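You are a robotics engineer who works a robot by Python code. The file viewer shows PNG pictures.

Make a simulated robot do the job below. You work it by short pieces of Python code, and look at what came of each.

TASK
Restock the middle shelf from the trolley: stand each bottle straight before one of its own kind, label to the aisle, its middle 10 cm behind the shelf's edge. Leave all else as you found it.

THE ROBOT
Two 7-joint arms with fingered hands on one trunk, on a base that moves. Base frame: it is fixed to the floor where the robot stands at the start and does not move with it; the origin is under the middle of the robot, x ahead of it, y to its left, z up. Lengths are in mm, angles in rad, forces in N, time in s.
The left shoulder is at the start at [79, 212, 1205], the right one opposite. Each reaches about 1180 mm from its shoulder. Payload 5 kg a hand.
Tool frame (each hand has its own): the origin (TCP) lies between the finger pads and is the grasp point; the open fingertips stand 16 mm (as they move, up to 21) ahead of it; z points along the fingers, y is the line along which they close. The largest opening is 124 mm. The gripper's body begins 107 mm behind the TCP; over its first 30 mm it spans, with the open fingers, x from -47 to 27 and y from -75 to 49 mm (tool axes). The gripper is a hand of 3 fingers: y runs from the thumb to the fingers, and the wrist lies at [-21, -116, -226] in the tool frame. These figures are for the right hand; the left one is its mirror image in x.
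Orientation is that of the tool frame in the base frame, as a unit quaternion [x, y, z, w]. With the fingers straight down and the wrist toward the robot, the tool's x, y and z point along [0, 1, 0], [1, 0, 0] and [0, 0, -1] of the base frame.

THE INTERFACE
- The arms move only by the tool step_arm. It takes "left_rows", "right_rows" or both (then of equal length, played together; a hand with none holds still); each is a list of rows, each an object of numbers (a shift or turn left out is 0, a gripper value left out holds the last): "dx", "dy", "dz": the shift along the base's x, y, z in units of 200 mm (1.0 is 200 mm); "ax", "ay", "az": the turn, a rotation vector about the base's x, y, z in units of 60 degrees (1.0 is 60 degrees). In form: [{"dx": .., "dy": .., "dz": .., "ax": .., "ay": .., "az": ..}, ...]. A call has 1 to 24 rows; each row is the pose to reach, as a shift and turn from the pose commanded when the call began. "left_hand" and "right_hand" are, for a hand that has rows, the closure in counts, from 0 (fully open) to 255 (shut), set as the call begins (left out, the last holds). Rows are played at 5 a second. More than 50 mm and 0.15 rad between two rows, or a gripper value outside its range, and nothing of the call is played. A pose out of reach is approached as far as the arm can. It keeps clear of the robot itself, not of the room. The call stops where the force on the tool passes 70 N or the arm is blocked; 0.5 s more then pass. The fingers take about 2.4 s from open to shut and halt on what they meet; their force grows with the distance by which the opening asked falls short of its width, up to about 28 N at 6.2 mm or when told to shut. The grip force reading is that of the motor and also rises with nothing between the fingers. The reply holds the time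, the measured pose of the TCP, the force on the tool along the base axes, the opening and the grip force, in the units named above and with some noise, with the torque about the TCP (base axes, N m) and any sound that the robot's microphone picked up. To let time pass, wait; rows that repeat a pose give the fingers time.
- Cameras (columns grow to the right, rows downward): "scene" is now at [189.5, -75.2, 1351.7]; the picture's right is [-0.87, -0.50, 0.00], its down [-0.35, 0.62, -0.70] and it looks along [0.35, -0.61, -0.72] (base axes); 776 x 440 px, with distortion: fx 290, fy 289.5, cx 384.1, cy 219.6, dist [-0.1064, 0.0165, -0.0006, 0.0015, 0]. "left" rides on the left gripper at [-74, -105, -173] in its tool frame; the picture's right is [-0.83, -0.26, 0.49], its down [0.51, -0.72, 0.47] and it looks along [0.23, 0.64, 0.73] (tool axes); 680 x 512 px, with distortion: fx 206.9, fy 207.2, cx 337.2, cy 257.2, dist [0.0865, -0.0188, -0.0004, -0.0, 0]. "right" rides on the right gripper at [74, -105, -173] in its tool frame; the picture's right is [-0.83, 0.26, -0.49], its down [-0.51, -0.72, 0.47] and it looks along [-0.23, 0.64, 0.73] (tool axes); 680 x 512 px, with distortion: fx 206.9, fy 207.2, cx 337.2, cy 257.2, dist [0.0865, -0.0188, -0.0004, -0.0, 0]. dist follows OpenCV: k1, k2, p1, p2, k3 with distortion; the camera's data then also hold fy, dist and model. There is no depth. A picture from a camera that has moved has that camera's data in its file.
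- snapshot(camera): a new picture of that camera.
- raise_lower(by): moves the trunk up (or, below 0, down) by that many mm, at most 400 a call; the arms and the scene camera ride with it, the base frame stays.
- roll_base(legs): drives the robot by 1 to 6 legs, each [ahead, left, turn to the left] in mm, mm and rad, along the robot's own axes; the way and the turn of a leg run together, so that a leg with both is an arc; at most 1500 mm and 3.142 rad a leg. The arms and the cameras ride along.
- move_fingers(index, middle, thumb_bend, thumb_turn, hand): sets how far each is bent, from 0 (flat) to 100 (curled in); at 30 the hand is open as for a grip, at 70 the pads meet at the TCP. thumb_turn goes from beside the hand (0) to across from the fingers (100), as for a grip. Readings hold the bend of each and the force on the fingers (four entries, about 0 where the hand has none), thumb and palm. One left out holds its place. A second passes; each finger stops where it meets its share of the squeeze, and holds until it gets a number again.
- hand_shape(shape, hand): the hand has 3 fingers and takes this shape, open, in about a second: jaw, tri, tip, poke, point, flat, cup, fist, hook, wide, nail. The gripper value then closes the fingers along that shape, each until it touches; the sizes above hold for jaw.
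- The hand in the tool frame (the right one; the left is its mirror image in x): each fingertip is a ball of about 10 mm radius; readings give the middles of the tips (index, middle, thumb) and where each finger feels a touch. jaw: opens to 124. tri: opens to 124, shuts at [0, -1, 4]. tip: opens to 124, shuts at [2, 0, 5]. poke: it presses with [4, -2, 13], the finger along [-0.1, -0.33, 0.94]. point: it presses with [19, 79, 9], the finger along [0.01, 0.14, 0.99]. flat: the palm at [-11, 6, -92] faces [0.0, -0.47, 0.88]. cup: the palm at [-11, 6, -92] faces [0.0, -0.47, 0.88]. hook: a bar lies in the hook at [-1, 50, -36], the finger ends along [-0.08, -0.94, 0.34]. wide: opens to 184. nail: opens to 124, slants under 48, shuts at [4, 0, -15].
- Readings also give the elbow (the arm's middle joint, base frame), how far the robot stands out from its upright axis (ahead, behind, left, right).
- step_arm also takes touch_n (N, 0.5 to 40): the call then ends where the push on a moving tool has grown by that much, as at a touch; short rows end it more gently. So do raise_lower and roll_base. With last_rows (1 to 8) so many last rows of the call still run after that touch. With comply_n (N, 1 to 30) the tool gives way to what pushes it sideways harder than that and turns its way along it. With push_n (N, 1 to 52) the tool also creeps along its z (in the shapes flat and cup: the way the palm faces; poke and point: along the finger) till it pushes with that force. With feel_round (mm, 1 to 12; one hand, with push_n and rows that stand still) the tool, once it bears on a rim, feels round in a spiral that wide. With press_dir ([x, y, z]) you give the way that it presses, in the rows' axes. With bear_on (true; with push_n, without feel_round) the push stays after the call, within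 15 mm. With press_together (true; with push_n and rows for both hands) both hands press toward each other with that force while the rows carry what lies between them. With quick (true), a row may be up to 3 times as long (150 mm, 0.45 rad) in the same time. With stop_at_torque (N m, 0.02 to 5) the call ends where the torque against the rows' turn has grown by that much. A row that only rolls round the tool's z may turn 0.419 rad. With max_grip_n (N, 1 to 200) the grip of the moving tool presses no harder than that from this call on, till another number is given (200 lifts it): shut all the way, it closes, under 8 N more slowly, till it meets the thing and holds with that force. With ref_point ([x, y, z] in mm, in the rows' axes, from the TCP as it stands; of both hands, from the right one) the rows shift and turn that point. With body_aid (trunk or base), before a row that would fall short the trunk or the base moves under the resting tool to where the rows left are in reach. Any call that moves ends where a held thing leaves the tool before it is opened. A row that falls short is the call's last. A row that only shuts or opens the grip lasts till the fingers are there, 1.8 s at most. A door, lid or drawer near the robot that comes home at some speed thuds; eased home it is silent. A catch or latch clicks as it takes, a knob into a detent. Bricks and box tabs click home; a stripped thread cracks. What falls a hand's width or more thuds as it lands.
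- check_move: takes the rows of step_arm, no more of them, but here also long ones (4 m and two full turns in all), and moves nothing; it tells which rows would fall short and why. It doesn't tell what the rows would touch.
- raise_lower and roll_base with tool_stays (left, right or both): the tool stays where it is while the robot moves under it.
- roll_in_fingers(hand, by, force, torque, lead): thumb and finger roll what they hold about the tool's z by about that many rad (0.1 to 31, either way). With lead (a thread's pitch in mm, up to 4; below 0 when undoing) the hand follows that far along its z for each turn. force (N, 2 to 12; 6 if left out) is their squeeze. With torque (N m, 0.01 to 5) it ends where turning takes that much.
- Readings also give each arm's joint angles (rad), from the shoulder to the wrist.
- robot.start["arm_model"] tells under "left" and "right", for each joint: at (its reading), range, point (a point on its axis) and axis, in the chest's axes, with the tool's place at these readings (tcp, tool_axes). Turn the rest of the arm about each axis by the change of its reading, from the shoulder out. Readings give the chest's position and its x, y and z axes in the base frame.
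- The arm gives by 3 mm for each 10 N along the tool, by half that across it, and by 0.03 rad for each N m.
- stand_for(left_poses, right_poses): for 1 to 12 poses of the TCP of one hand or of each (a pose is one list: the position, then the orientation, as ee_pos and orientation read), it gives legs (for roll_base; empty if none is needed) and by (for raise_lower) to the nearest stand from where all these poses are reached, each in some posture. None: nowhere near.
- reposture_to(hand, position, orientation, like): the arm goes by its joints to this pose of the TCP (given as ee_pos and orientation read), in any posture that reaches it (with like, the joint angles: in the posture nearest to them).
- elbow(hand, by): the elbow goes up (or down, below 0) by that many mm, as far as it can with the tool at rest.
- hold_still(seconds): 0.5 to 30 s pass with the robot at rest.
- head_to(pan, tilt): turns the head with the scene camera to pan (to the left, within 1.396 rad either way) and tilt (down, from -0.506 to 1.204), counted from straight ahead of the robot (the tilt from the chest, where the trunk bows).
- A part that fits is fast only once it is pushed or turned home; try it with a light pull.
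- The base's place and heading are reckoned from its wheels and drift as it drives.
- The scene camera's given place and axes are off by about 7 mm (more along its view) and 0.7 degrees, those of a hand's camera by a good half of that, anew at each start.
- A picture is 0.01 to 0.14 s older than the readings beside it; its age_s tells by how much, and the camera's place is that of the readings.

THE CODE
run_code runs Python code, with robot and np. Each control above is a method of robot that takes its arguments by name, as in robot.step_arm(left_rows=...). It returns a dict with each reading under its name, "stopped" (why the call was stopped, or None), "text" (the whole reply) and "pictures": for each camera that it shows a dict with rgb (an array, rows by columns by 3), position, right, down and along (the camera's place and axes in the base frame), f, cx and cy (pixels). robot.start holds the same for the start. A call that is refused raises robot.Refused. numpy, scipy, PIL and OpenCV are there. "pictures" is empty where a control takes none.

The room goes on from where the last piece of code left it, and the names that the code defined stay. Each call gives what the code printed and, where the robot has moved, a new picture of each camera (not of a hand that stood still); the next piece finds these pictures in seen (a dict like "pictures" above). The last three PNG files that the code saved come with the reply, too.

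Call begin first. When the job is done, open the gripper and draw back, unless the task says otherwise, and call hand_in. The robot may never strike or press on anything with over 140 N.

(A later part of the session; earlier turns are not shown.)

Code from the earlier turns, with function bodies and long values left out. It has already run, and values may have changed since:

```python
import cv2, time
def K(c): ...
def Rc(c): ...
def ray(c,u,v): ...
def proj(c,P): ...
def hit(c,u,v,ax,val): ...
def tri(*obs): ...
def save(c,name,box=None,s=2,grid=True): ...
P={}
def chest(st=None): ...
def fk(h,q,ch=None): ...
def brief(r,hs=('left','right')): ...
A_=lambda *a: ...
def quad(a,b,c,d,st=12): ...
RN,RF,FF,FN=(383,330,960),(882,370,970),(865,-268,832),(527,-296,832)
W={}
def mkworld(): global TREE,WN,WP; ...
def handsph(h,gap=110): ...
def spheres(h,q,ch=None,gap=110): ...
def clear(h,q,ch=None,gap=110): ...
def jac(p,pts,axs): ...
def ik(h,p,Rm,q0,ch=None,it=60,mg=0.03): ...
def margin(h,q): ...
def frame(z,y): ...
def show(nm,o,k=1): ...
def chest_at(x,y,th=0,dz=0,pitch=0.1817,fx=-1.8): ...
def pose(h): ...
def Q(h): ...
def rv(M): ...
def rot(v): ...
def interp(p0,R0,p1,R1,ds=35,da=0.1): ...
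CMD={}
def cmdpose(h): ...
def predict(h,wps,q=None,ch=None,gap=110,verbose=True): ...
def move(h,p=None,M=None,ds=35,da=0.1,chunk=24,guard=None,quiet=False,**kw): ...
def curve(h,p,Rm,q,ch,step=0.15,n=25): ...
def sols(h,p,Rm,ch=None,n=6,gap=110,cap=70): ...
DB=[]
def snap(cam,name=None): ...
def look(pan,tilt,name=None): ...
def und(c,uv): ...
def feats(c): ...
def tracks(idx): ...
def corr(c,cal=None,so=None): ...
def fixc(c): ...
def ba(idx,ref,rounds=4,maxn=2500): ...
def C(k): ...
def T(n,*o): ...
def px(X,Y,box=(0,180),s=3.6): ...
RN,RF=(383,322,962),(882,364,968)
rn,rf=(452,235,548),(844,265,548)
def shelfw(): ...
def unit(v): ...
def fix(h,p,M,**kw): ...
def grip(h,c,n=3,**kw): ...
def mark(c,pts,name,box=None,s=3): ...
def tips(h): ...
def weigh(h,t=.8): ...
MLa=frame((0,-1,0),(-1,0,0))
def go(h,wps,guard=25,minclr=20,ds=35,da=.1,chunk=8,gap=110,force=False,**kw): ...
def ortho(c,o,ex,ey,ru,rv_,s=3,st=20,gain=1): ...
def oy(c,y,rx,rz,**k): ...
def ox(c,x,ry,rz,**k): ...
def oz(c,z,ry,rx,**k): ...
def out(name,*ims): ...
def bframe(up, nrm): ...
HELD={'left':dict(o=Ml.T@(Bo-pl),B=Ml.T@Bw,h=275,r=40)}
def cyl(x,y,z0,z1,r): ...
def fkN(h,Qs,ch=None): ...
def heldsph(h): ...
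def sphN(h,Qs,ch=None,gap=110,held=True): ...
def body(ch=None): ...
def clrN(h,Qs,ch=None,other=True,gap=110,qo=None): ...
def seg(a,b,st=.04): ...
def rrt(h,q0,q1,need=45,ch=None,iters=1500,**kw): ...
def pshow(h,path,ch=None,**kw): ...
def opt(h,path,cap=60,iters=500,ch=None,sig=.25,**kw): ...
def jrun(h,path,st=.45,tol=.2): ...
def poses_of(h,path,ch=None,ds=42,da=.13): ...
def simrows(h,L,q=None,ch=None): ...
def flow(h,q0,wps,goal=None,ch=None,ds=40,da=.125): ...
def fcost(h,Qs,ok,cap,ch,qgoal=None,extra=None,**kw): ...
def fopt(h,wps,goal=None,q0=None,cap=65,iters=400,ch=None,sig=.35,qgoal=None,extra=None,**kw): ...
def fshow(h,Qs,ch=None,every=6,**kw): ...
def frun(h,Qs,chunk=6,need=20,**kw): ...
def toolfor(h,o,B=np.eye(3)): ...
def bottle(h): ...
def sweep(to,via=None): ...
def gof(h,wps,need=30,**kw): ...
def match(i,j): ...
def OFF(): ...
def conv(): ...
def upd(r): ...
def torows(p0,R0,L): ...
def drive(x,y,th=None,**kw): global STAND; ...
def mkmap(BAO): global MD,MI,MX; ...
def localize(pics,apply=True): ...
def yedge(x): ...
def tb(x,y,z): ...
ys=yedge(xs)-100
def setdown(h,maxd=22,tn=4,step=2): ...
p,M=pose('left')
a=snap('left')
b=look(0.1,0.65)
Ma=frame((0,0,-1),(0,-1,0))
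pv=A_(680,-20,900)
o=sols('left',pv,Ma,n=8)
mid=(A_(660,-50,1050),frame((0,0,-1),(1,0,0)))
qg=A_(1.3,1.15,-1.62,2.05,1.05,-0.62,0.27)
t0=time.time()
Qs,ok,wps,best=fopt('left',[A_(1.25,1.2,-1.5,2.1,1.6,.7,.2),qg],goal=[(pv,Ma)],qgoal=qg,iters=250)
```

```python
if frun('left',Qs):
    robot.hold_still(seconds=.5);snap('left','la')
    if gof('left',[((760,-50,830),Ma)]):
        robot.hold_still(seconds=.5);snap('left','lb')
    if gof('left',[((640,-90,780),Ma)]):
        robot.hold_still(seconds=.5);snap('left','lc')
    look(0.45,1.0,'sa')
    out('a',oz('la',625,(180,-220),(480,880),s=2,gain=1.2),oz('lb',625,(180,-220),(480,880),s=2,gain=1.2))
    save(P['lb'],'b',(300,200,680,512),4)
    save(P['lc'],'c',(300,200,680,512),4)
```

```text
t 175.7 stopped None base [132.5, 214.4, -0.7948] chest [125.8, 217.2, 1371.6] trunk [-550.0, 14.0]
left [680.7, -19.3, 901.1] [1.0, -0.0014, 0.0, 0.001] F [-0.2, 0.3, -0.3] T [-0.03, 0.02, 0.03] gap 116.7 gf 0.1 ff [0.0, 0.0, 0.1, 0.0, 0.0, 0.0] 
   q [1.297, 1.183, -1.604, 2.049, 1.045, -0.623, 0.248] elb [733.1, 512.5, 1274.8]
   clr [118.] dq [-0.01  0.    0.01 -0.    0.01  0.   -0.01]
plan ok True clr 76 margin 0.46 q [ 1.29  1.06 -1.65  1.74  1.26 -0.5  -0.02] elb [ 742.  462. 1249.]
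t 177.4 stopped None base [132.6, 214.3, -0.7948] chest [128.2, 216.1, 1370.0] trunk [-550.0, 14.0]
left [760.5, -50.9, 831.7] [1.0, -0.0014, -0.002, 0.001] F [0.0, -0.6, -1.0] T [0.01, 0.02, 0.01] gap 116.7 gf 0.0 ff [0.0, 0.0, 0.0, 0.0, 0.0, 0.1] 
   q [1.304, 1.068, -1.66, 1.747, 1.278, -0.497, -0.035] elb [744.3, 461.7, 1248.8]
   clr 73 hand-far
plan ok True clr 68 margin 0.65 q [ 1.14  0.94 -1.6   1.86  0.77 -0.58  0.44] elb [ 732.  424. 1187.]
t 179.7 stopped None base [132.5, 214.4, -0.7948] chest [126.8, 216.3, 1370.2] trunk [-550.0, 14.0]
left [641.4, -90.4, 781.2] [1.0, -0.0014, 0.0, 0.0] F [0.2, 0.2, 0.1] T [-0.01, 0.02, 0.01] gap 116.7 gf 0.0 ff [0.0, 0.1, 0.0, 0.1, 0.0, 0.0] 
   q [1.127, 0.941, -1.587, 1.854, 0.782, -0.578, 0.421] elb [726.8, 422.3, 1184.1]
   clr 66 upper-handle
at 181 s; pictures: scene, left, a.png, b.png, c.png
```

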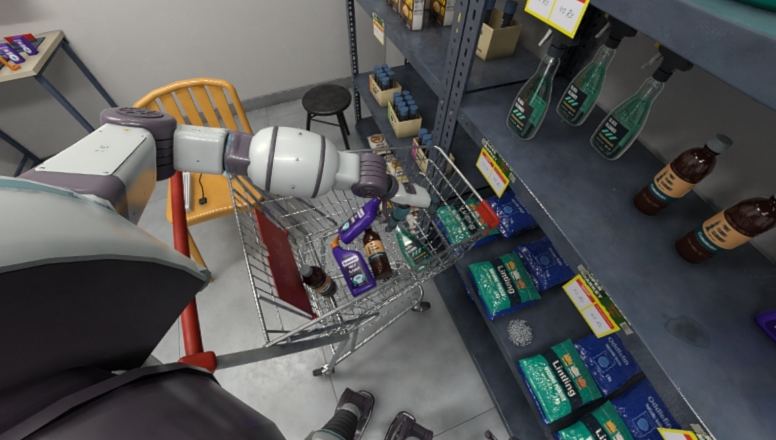

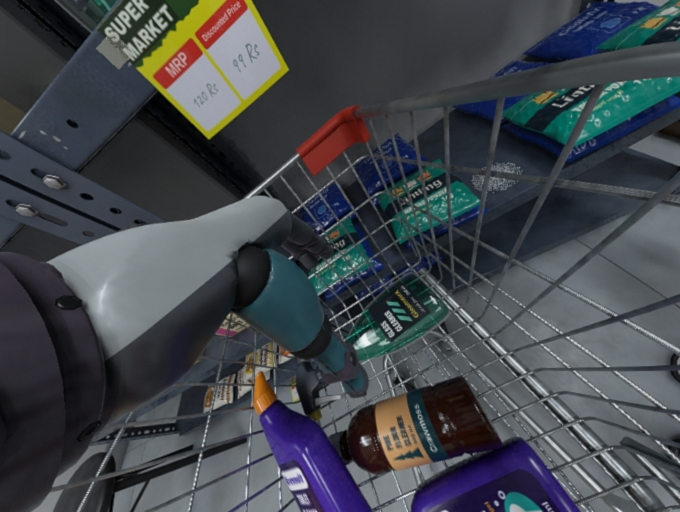

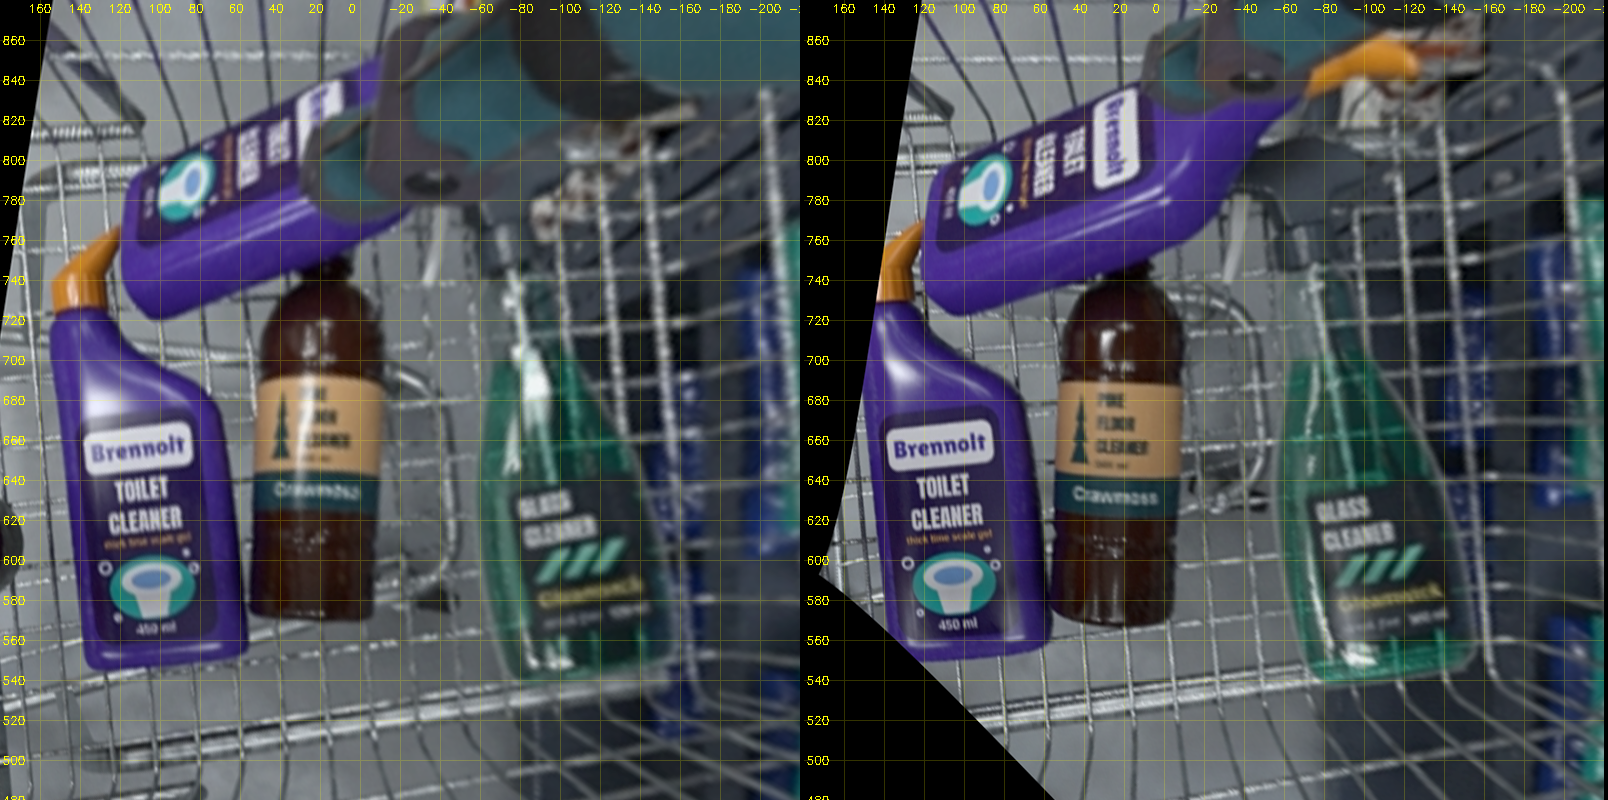

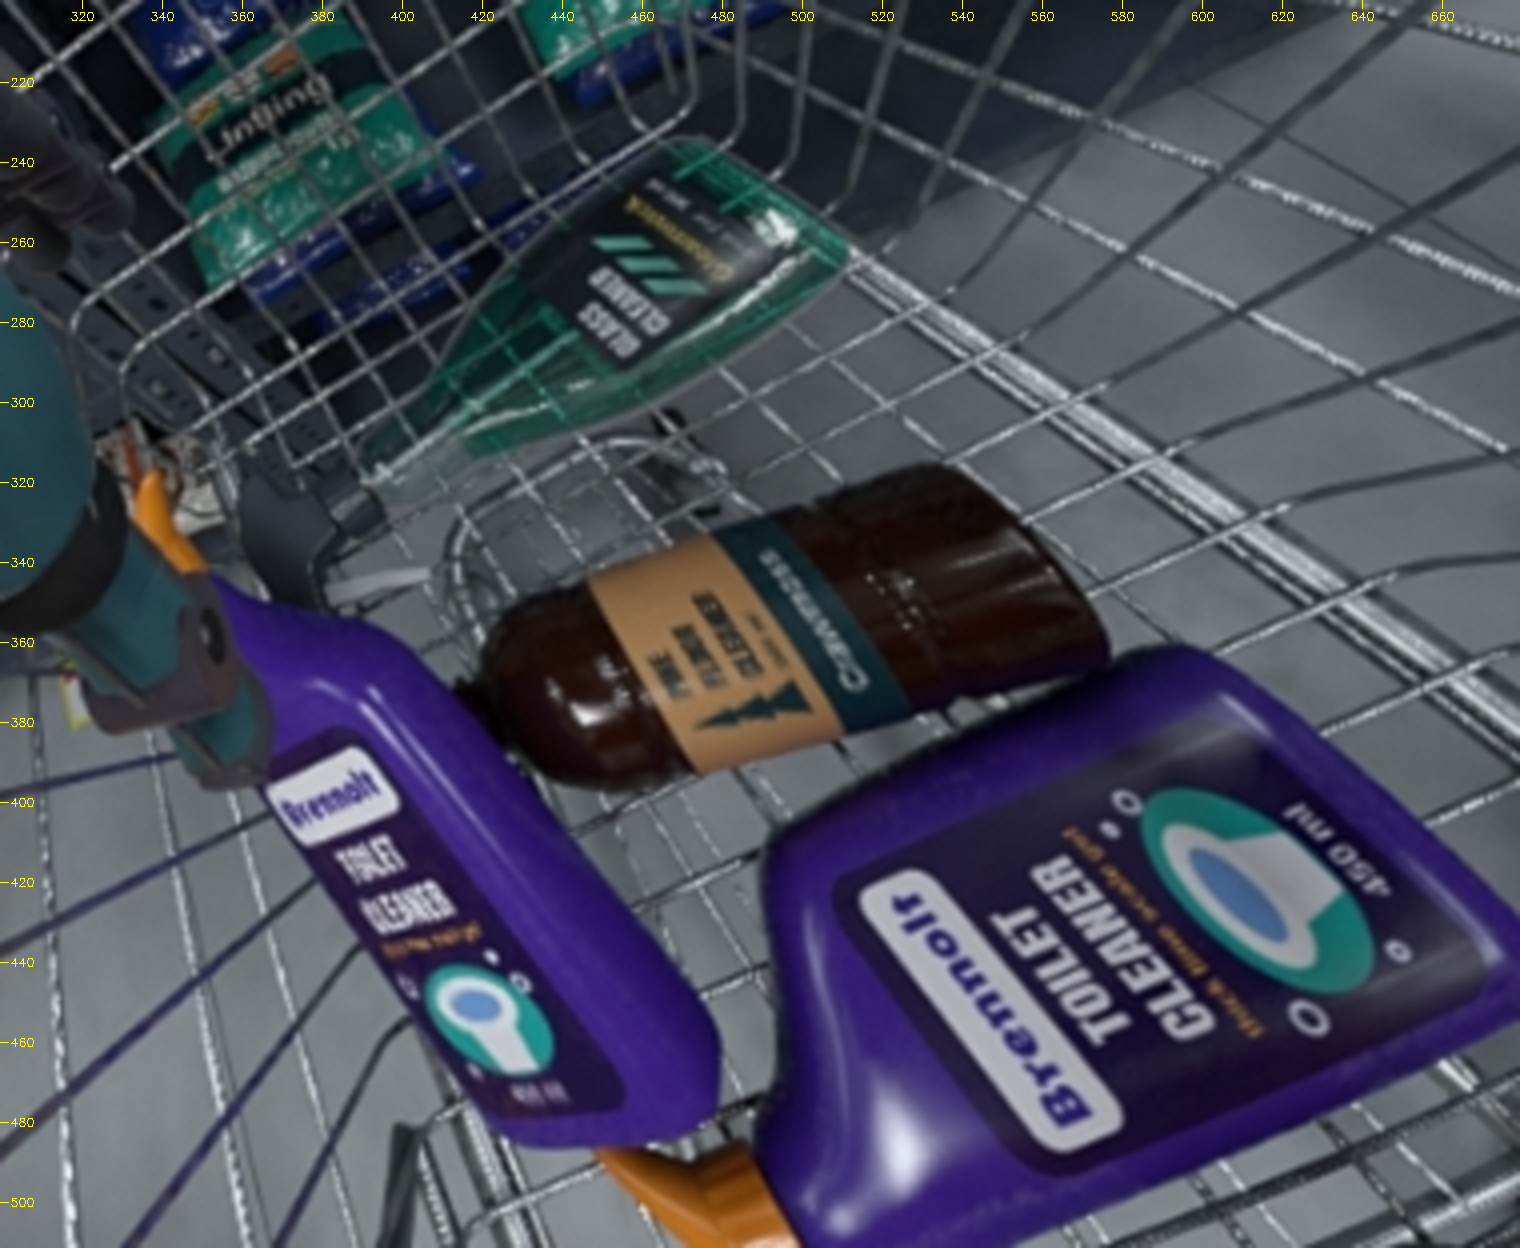

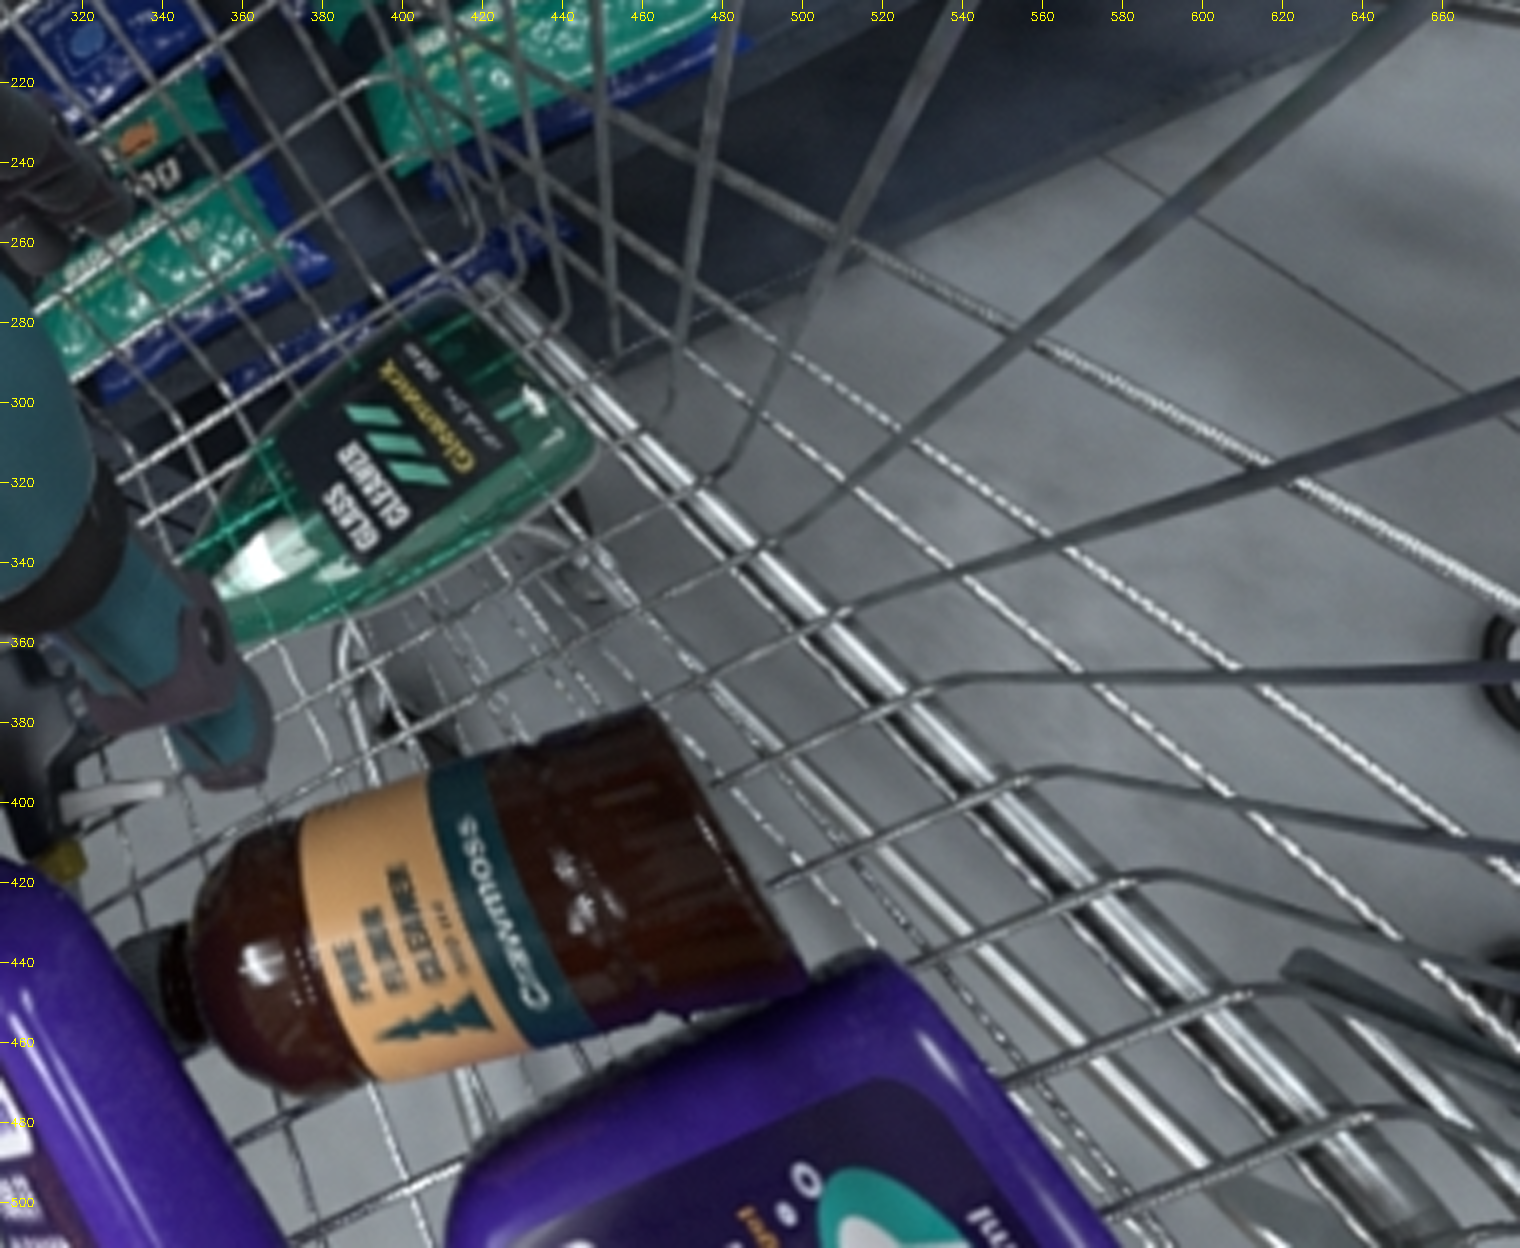

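```python
b4=(300,200)
T('G1 TL',('lb',*px(622,369,b4,4)),('lc',*px(365,562,b4,4)),('r6',*px(349,911)))
T('G1 TR',('lb',*px(520,270,b4,4)),('lc',*px(277,437,b4,4)),('r6',*px(213,1154)))
T('G1 st1',('lb',*px(680,289,b4,4)),('lc',*px(422,474,b4,4)),('r6',*px(166,955)))
T('G1 st3',('lb',*px(622,245,b4,4)),('lc',*px(373,415,b4,4)),('r6',*px(95,1076)))
T('G1 BL',('lb',*px(768,262,b4,4)),('lc',*px(520,446,b4,4)),('r6',*px(66,898)))
T('G1 trig',('lb',*px(430,573,b4,4)),('lc',*px(163,793,b4,4)),('r6',*px(724,882)))
T('G1 collar',('lb',*px(345,510,b4,4)),('r6',*px(695,1020)))
T('wire1 far',('lb',*px(135,352,b4,4)),('l1',500,239),('s9',443,169.5))
T('wire1 near',('lb',*px(688,112,b4,4)),('lc',*px(478,243,b4,4)))
T('bend3',('lb',*px(955,290,b4,4)),('lc',*px(715,478,b4,4)))
out('a',oz('r6',620,(-20,-220),(500,860),s=2.6,gain=1.2),oz('lc',620,(-20,-220),(500,860),s=2.6,gain=1.2),oz('r0',620,(-20,-220),(500,860),s=2.6,gain=1.2))
# side views for the front wall
out('b',oy('lb',-185,(860,480),(560,860),s=2,gain=1.2),oy('r0',-185,(860,480),(560,860),s=2,gain=1.2))
```

```text
G1 TL [630.9 -72.8 628.1] [1.7 2.5 0.9]
G1 TR [ 642.4 -129.7  633.1] [2.8 1.9 1.7]
G1 st1 [596.  -91.3 633. ] [2.6 2.1 0.7]
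G1 st3 [ 602.1 -119.9  632.5] [3.1 2.1 1.1]
G1 BL [561.5 -87.6 626.8] [2.7 2.2 2.2]
G1 trig [742.5 -37.  609.7] [2.8 1.3 1.8]
G1 collar [765.  -80.2 590.5] [2.6 2.6]
wire1 far [ 784.  -148.1  691.4] [23.1 27.5  8.9]
wire1 near [ 528.8 -188.1  589.9] [3.4 3.4]
bend3 [508.2 -65.6 577.3] [2.2 2.2]
at 181 s; pictures: a.png, b.png
```

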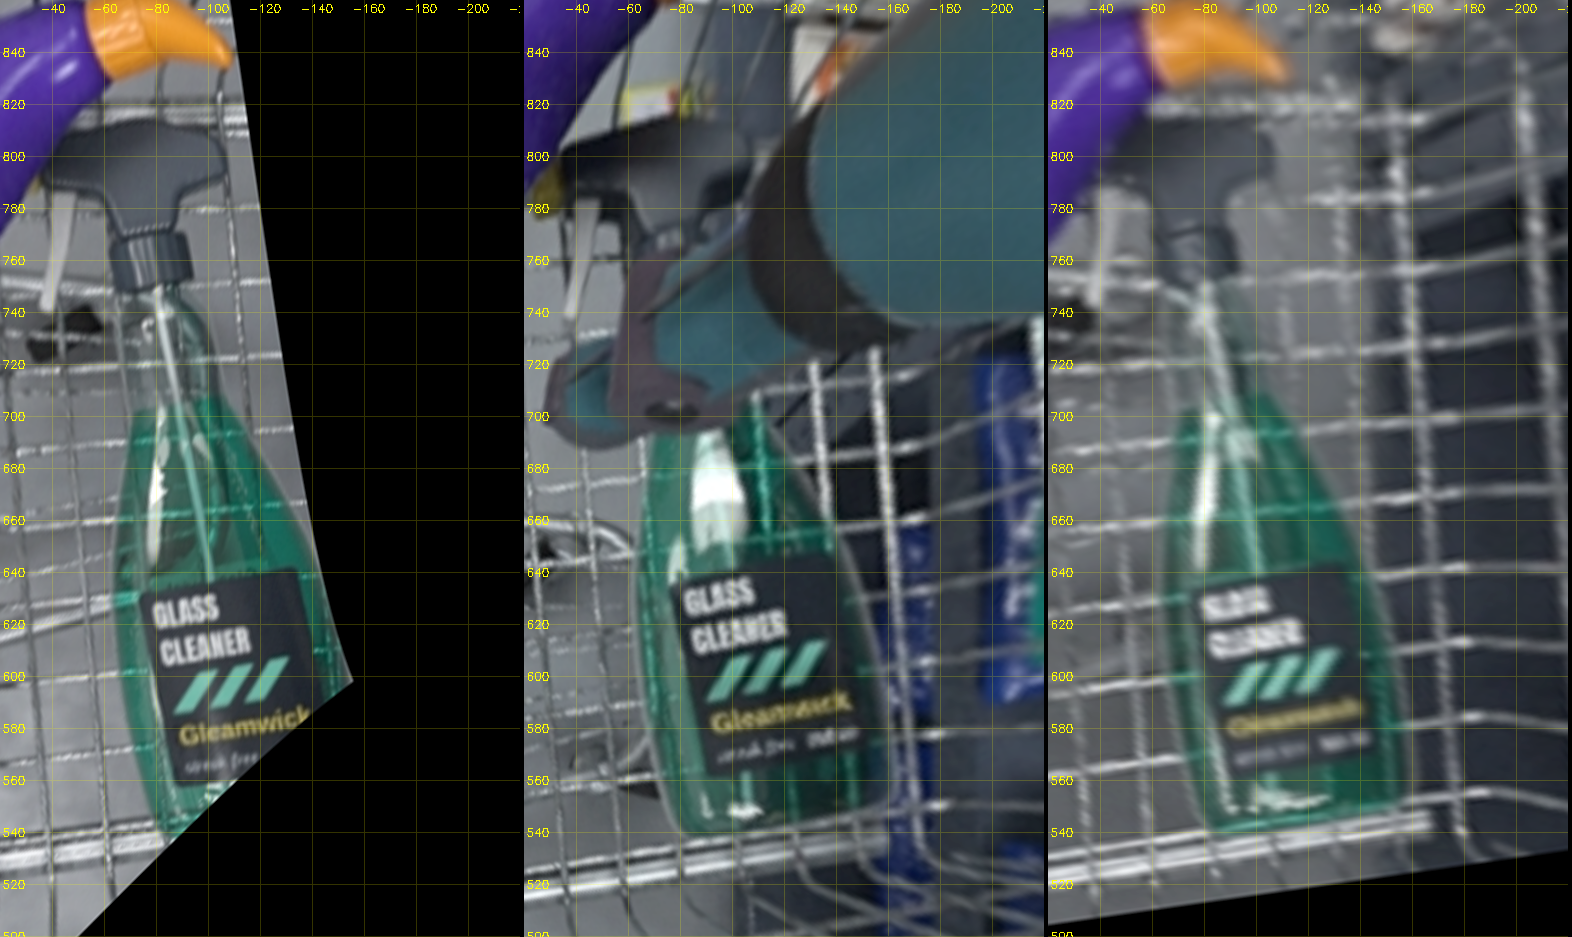

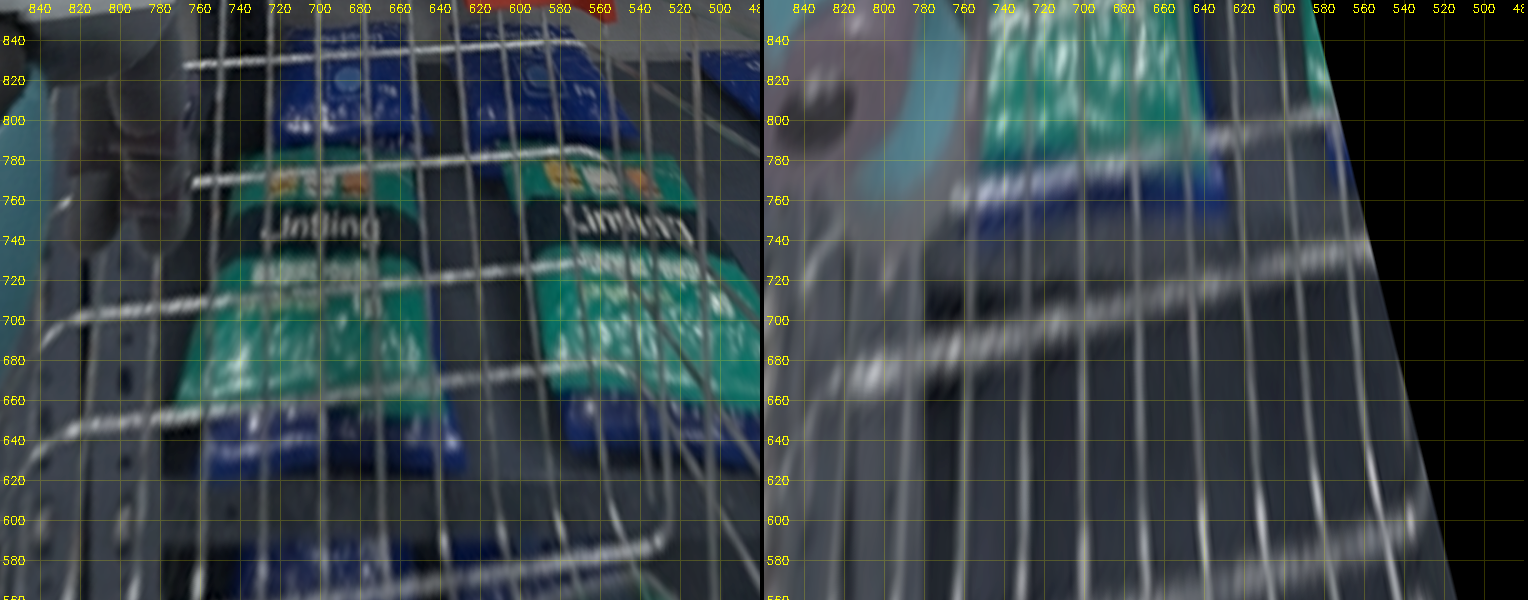

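```python
fn=(520,-200,590);ff=(825,-172,590);rn=(462,235,548)
W['near']=quad(RN,FN,fn,rn);W['far']=quad(RF,FF,ff,rf);W['front']=quad(FN,FF,ff,fn);mkworld()
B1w=bframe((0.983,0.184,0.0),(-0.01,0.09,0.996));o1=A_(545,-120.5,608)
M1=B1w@MLa;p1=o1+B1w[:,2]*80+B1w[:,1]*2.5
print(p1,M1.round(2))
Qs,ok=flow('left',Q('left'),[],[(p1+B1w[:,1]*60,M1),(p1,M1)]);fshow('left',Qs,every=2)
print(clear('left',Qs[-1]))
```

```text
[ 623.593 -105.559  610.49 ] [[ 0.98  0.18  0.02]
 [ 0.18 -0.98 -0.09]
 [ 0.    0.09 -1.  ]]
0 clr 66 [ 1.13  0.94 -1.59  1.85  0.78 -0.58  0.42] tcp [640. -90. 781.] elb [ 730.  425. 1185.]
2 clr 1 [ 0.92  0.87 -1.47  1.76  0.45 -0.53  0.68] tcp [629. -97. 707.] elb [ 697.  426. 1121.]
4 clr -45 [ 0.78  0.79 -1.39  1.63  0.27 -0.48  0.79] tcp [ 623. -103.  640.] elb [ 664.  418. 1071.]
5 clr -40 [ 0.76  0.75 -1.39  1.55  0.24 -0.43  0.79] tcp [ 624. -106.  610.] elb [ 653.  408. 1056.]
min clr -45 at 4 minmargin 0.66 maxstep 0.17
(np.float64(-39.92005957953166), 'upper-handle')
at 181 s; pictures: none, as the robot has not moved
```

```python
def elbowscan(h,wps,**kw):
    q=Q(h);p,M=fk(h,q)[:2];z0=fk(h,q)[2][3][2];res=[]
    for qq in curve(h,p,M,q,None,step=.15,n=10):
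        Qs,ok=flow(h,qq,[],wps);c=clrN(h,Qs,**kw)
        res.append((fk(h,qq)[2][3][2]-z0,ok,c.min(),min(margin(h,x) for x in Qs),np.abs(Qs[:,5]).min(),Qs[-1].round(2)))
    for r_ in sorted(res,key=lambda a:a[0]): print('dz %.0f ok %s clr %.0f margin %.2f minq6 %.2f'%r_[:5],r_[5])
elbowscan('left',[(p1+B1w[:,1]*60,M1),(p1+B1w[:,1]*30,M1)],gap=60)
```

```text
dz -191 ok True clr -54 margin 0.66 minq6 0.71 [ 0.27  0.5  -0.56  1.63  0.55 -0.71 -0.11]
dz -171 ok True clr -54 margin 0.66 minq6 0.67 [ 0.31  0.56 -0.65  1.63  0.54 -0.67 -0.01]
dz -150 ok True clr -53 margin 0.66 minq6 0.64 [ 0.36  0.6  -0.74  1.63  0.52 -0.64  0.08]
dz -129 ok True clr -53 margin 0.66 minq6 0.61 [ 0.41  0.64 -0.82  1.63  0.5  -0.61  0.17]
dz -109 ok True clr -52 margin 0.66 minq6 0.58 [ 0.46  0.68 -0.91  1.63  0.48 -0.58  0.26]
dz -89 ok True clr -54 margin 0.66 minq6 0.56 [ 0.51  0.71 -1.    1.63  0.45 -0.56  0.36]
dz -70 ok True clr -53 margin 0.66 minq6 0.54 [ 0.57  0.73 -1.08  1.63  0.41 -0.54  0.45]
dz -52 ok True clr -52 margin 0.66 minq6 0.52 [ 0.62  0.75 -1.17  1.63  0.38 -0.52  0.53]
dz -34 ok True clr -56 margin 0.66 minq6 0.50 [ 0.68  0.77 -1.24  1.63  0.34 -0.5   0.62]
dz -17 ok True clr -57 margin 0.66 minq6 0.49 [ 0.73  0.78 -1.32  1.63  0.31 -0.49  0.7 ]
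dz 0 ok True clr -45 margin 0.66 minq6 0.48 [ 0.78  0.79 -1.39  1.63  0.27 -0.48  0.79]
dz 17 ok True clr -32 margin 0.66 minq6 0.47 [ 0.83  0.79 -1.46  1.63  0.23 -0.47  0.86]
dz 33 ok True clr -20 margin 0.66 minq6 0.46 [ 0.87  0.79 -1.53  1.63  0.19 -0.46  0.94]
dz 49 ok True clr -9 margin 0.66 minq6 0.45 [ 0.92  0.79 -1.59  1.63  0.16 -0.45  1.01]
dz 64 ok True clr 3 margin 0.59 minq6 0.45 [ 0.96  0.79 -1.65  1.63  0.12 -0.45  1.08]
dz 79 ok True clr 14 margin 0.51 minq6 0.42 [ 1.    0.79 -1.7   1.63  0.09 -0.45  1.15]
dz 93 ok True clr 25 margin 0.43 minq6 0.40 [ 1.03  0.79 -1.76  1.63  0.05 -0.44  1.22]
dz 106 ok True clr 26 margin 0.36 minq6 0.38 [ 1.07  0.78 -1.82  1.63  0.01 -0.44  1.29]
dz 119 ok True clr 26 margin 0.30 minq6 0.36 [ 1.11  0.77 -1.87  1.63 -0.03 -0.44  1.36]
dz 130 ok True clr 26 margin 0.24 minq6 0.34 [ 1.15  0.76 -1.93  1.63 -0.07 -0.45  1.44]
dz 141 ok True clr 26 margin 0.18 minq6 0.33 [ 1.2   0.75 -2.    1.63 -0.11 -0.45  1.52]
at 181 s; pictures: none, as the robot has not moved
```

```python
def elb(h,by):
    r=upd(robot.elbow(hand=h,by=by));print('elbow',r[h+'_elbow'],r[h+'_joint angles'],r['stopped'],'clr %.0f %s'%clear(h,Q(h)))
elb('left',140)
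gof('left',[(p1+B1w[:,1]*70,M1)],need=20,left_hand=30)
elb('left',50)
Qs,ok=flow('left',Q('left'),[],[(p1,M1)]);fshow('left',Qs,every=2);print(clear('left',Qs[-1],gap=108))
C_,r_,n_=spheres('left',Qs[-1]);print((TREE.query(C_)[0]-r_).round(0))
fix('left',p1+B1w[:,1]*70,M1)
a=snap('left');b=snap('scene')
mark(a,tips('left')+[p1,[o1,o1+B1w[:,2]*274]],'a',(230,180,530,440),4)
mark(b,tips('left')+[p1,[o1,o1+B1w[:,2]*274]],'b',(320,150,520,320),5)
```

```text
elbow [768.1, 316.1, 1322.0] [1.691, 0.777, -2.36, 1.852, 0.291, -0.335, 1.283] None clr 88 hand-front
plan ok True clr 30 margin 0.21 q [ 1.26  0.79 -2.02  1.72 -0.04 -0.48  1.47] elb [ 736.  351. 1185.]
t 184.7 stopped None base [132.5, 214.4, -0.7948] chest [126.6, 216.7, 1370.6] trunk [-550.0, 14.0]
left [624.4, -99.0, 681.4] [0.9947, 0.0925, 0.0036, 0.044] F [0.5, -0.4, 0.3] T [-0.04, 0.01, -0.05] gap 109.1 gf 0.1 ff [0.0, 0.0, 0.0, 0.0, 0.0, 0.0] 
   q [1.269, 0.791, -2.026, 1.723, -0.024, -0.48, 1.466] elb [736.7, 350.9, 1185.5]
   clr 32 cam-near
elbow [751.5, 297.2, 1232.6] [1.457, 0.698, -2.307, 1.726, -0.227, -0.506, 1.85] None clr 31 cam-near
0 clr 31 [ 1.46  0.7  -2.31  1.73 -0.23 -0.51  1.85] tcp [ 622. -100.  681.] elb [ 749.  293. 1232.]
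2 clr 15 [ 1.3   0.64 -2.23  1.55 -0.34 -0.46  1.91] tcp [ 624. -106.  610.] elb [ 727.  283. 1174.]
min clr 15 at 2 minmargin 0.26 maxstep 0.09
(np.float64(15.976055039531115), 'hand-front')
[ 15.  17. 103.  21.  24. 103.  42.  44. 103.  76.  99.  96.  99.  23.  56.  34. 236. 196. 170. 149. 140. 129. 129. 130. 119. 119. 130. 133.  98.]
at 187 s; pictures: scene, left, a.png, b.png
```

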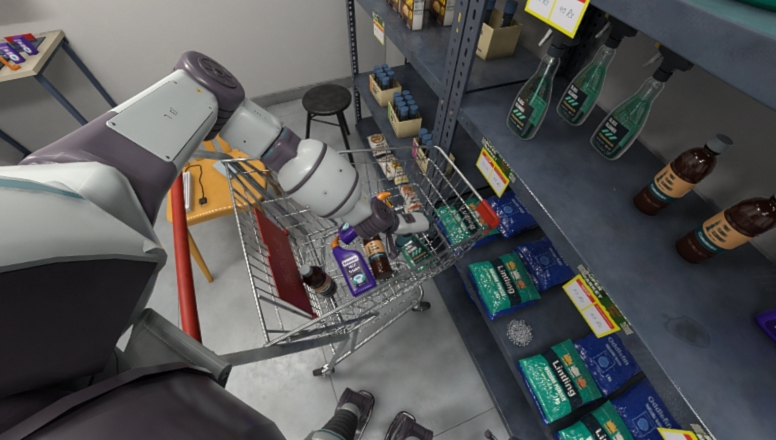

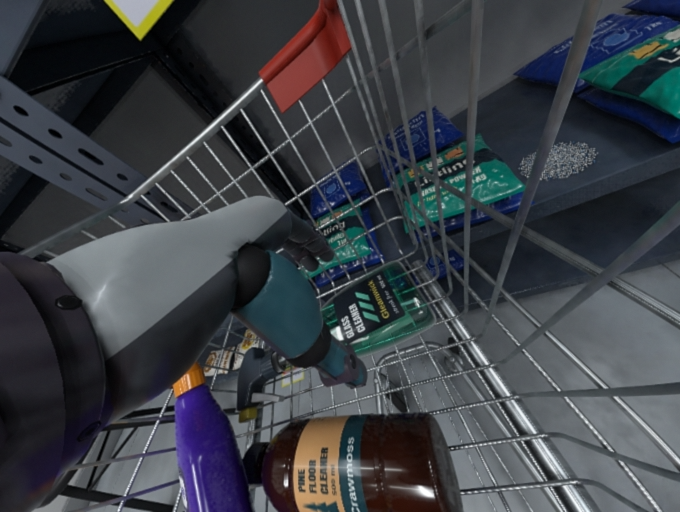

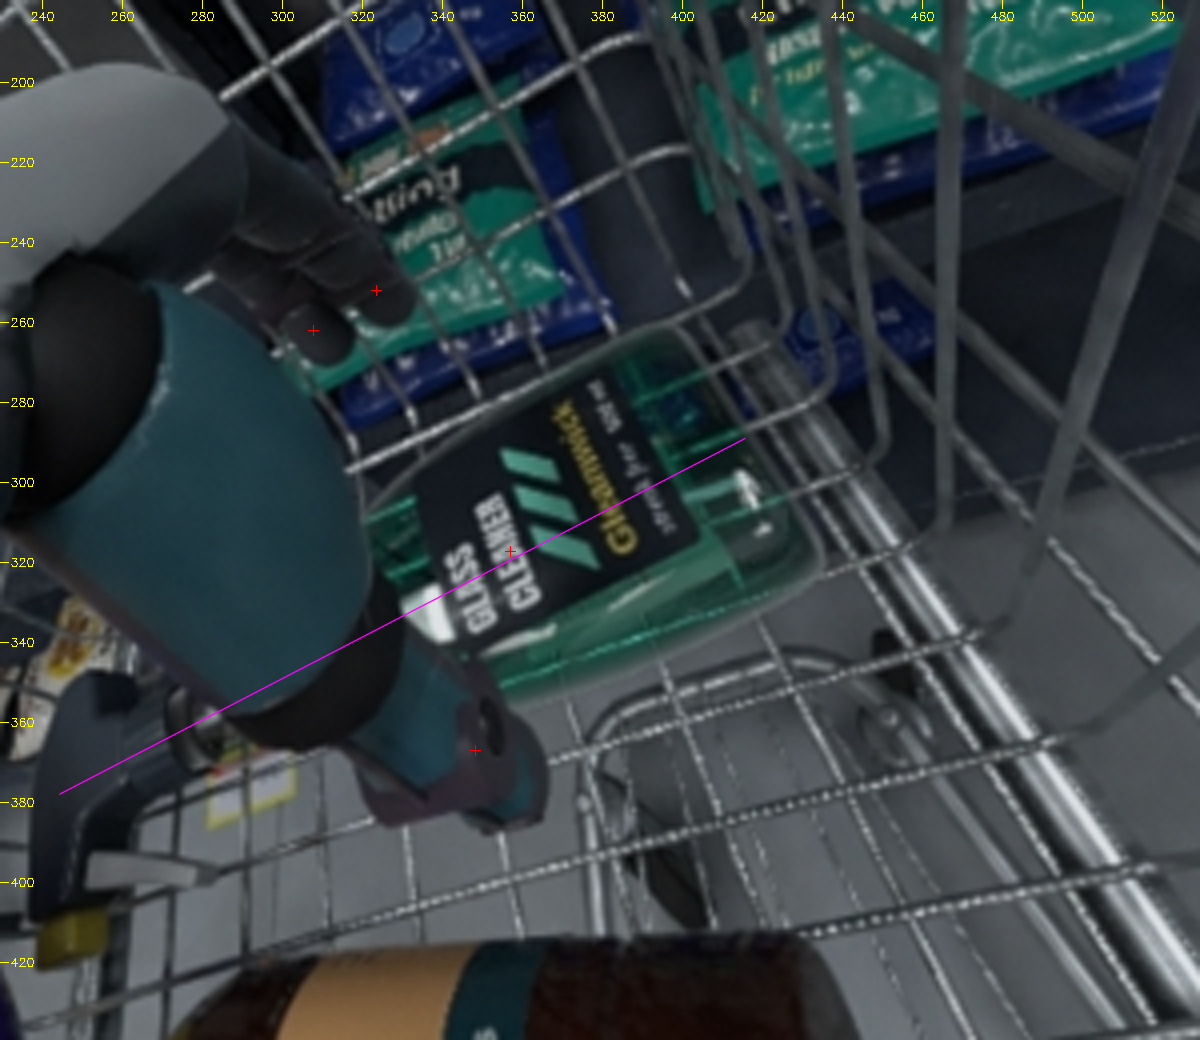

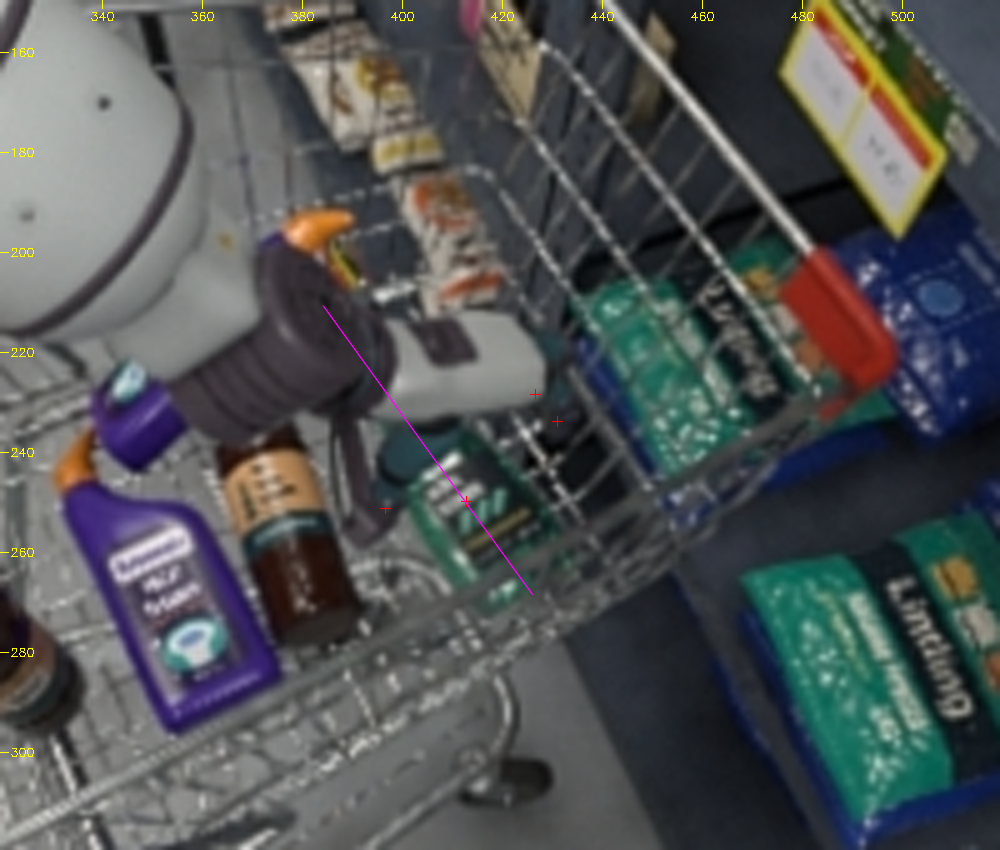

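```python
if move('left',p1,M1,ds=10,touch_n=4):
    fix('left',p1,M1)
    grip('left',255,n=6)
a=snap('left');mark(a,tips('left')+[p1,[o1,o1+B1w[:,2]*274]],'a',(130,180,530,500),3.6)
```

```text
t 190.1 stopped None base [132.5, 214.4, -0.7948] chest [127.1, 216.1, 1369.9] trunk [-550.0, 14.0]
left [624.5, -106.2, 611.5] [0.9948, 0.0915, 0.0046, 0.0449] F [-0.9, -0.3, -0.4] T [0.0, 0.03, 0.01] gap 107.9 gf 0.0 ff [0.0, 0.0, 0.0, 0.0, 0.0, 0.0] 
   q [1.253, 0.67, -2.143, 1.548, -0.278, -0.44, 1.789] elb [722.4, 299.6, 1162.3]
   clr 15 hand-front
t 193.7 stopped None base [132.5, 214.4, -0.7948] chest [127.0, 217.1, 1369.9] trunk [-550.0, 14.0]
left [623.1, -106.4, 609.7] [0.9948, 0.0915, 0.0046, 0.0449] F [-0.4, 0.6, -0.3] T [0.01, 0.0, 0.03] gap 72.6 gf 27.9 ff [17.5, 9.0, 0.0, 0.0, 28.6, 0.0] 
   q [1.258, 0.663, -2.155, 1.545, -0.288, -0.443, 1.808] elb [723.2, 295.4, 1162.3]
   tips [[-8.3, 48.1, 5.5], [15.5, 47.6, 4.2], [-0.1, -48.7, 4.3]]
["left joints allow a turn about the tool's z of: [5.236, -3.84]"]
at 194 s; pictures: scene, left, a.png
```

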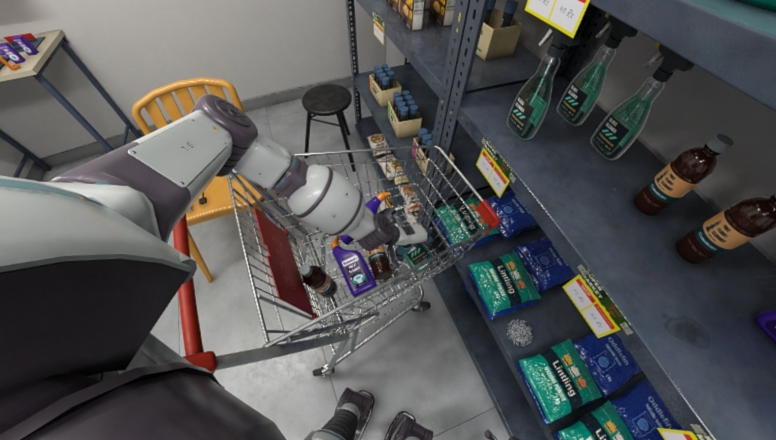

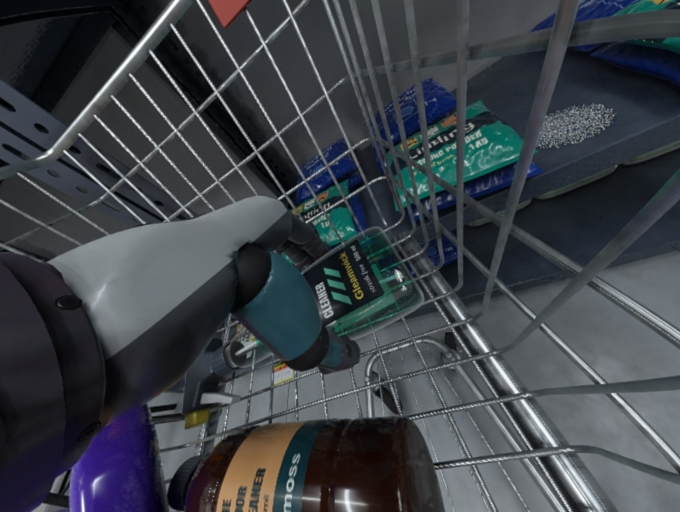

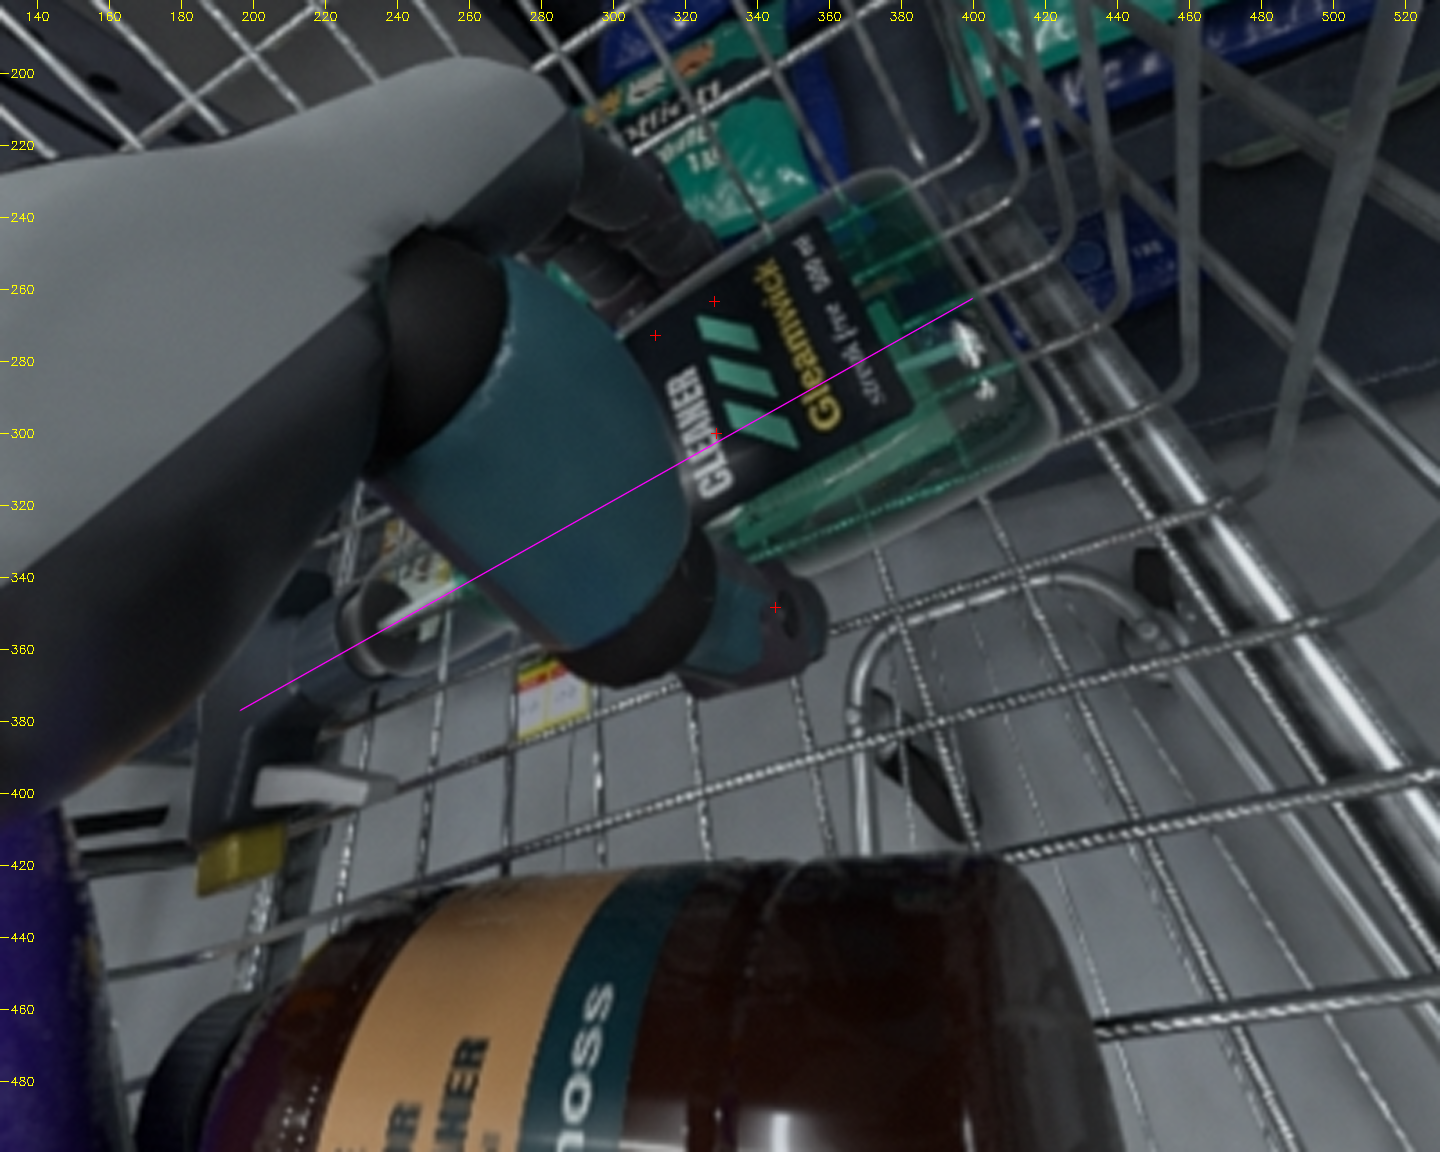

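```python
prev=[c for c in DB if c['cam']=='left'][-2];now=a
def lab(c,d,s=5): return ortho(c,o1+B1w[:,1]*d,B1w[:,0],B1w[:,2],(55,-55),(-10,110),s=s,st=10,gain=1.3)
out('a',lab('lc',24,3.4),lab('r6',24,3.4),lab(prev,24,3.4),lab(now,24,3.4))
out('b',*[ortho(c,o1,B1w[:,0],B1w[:,2],(70,-70),(-20,290),s=2.6,st=20,gain=1.3) for c in('lb','r6',prev,now)])
```

```text
at 194 s; pictures: a.png, b.png
```

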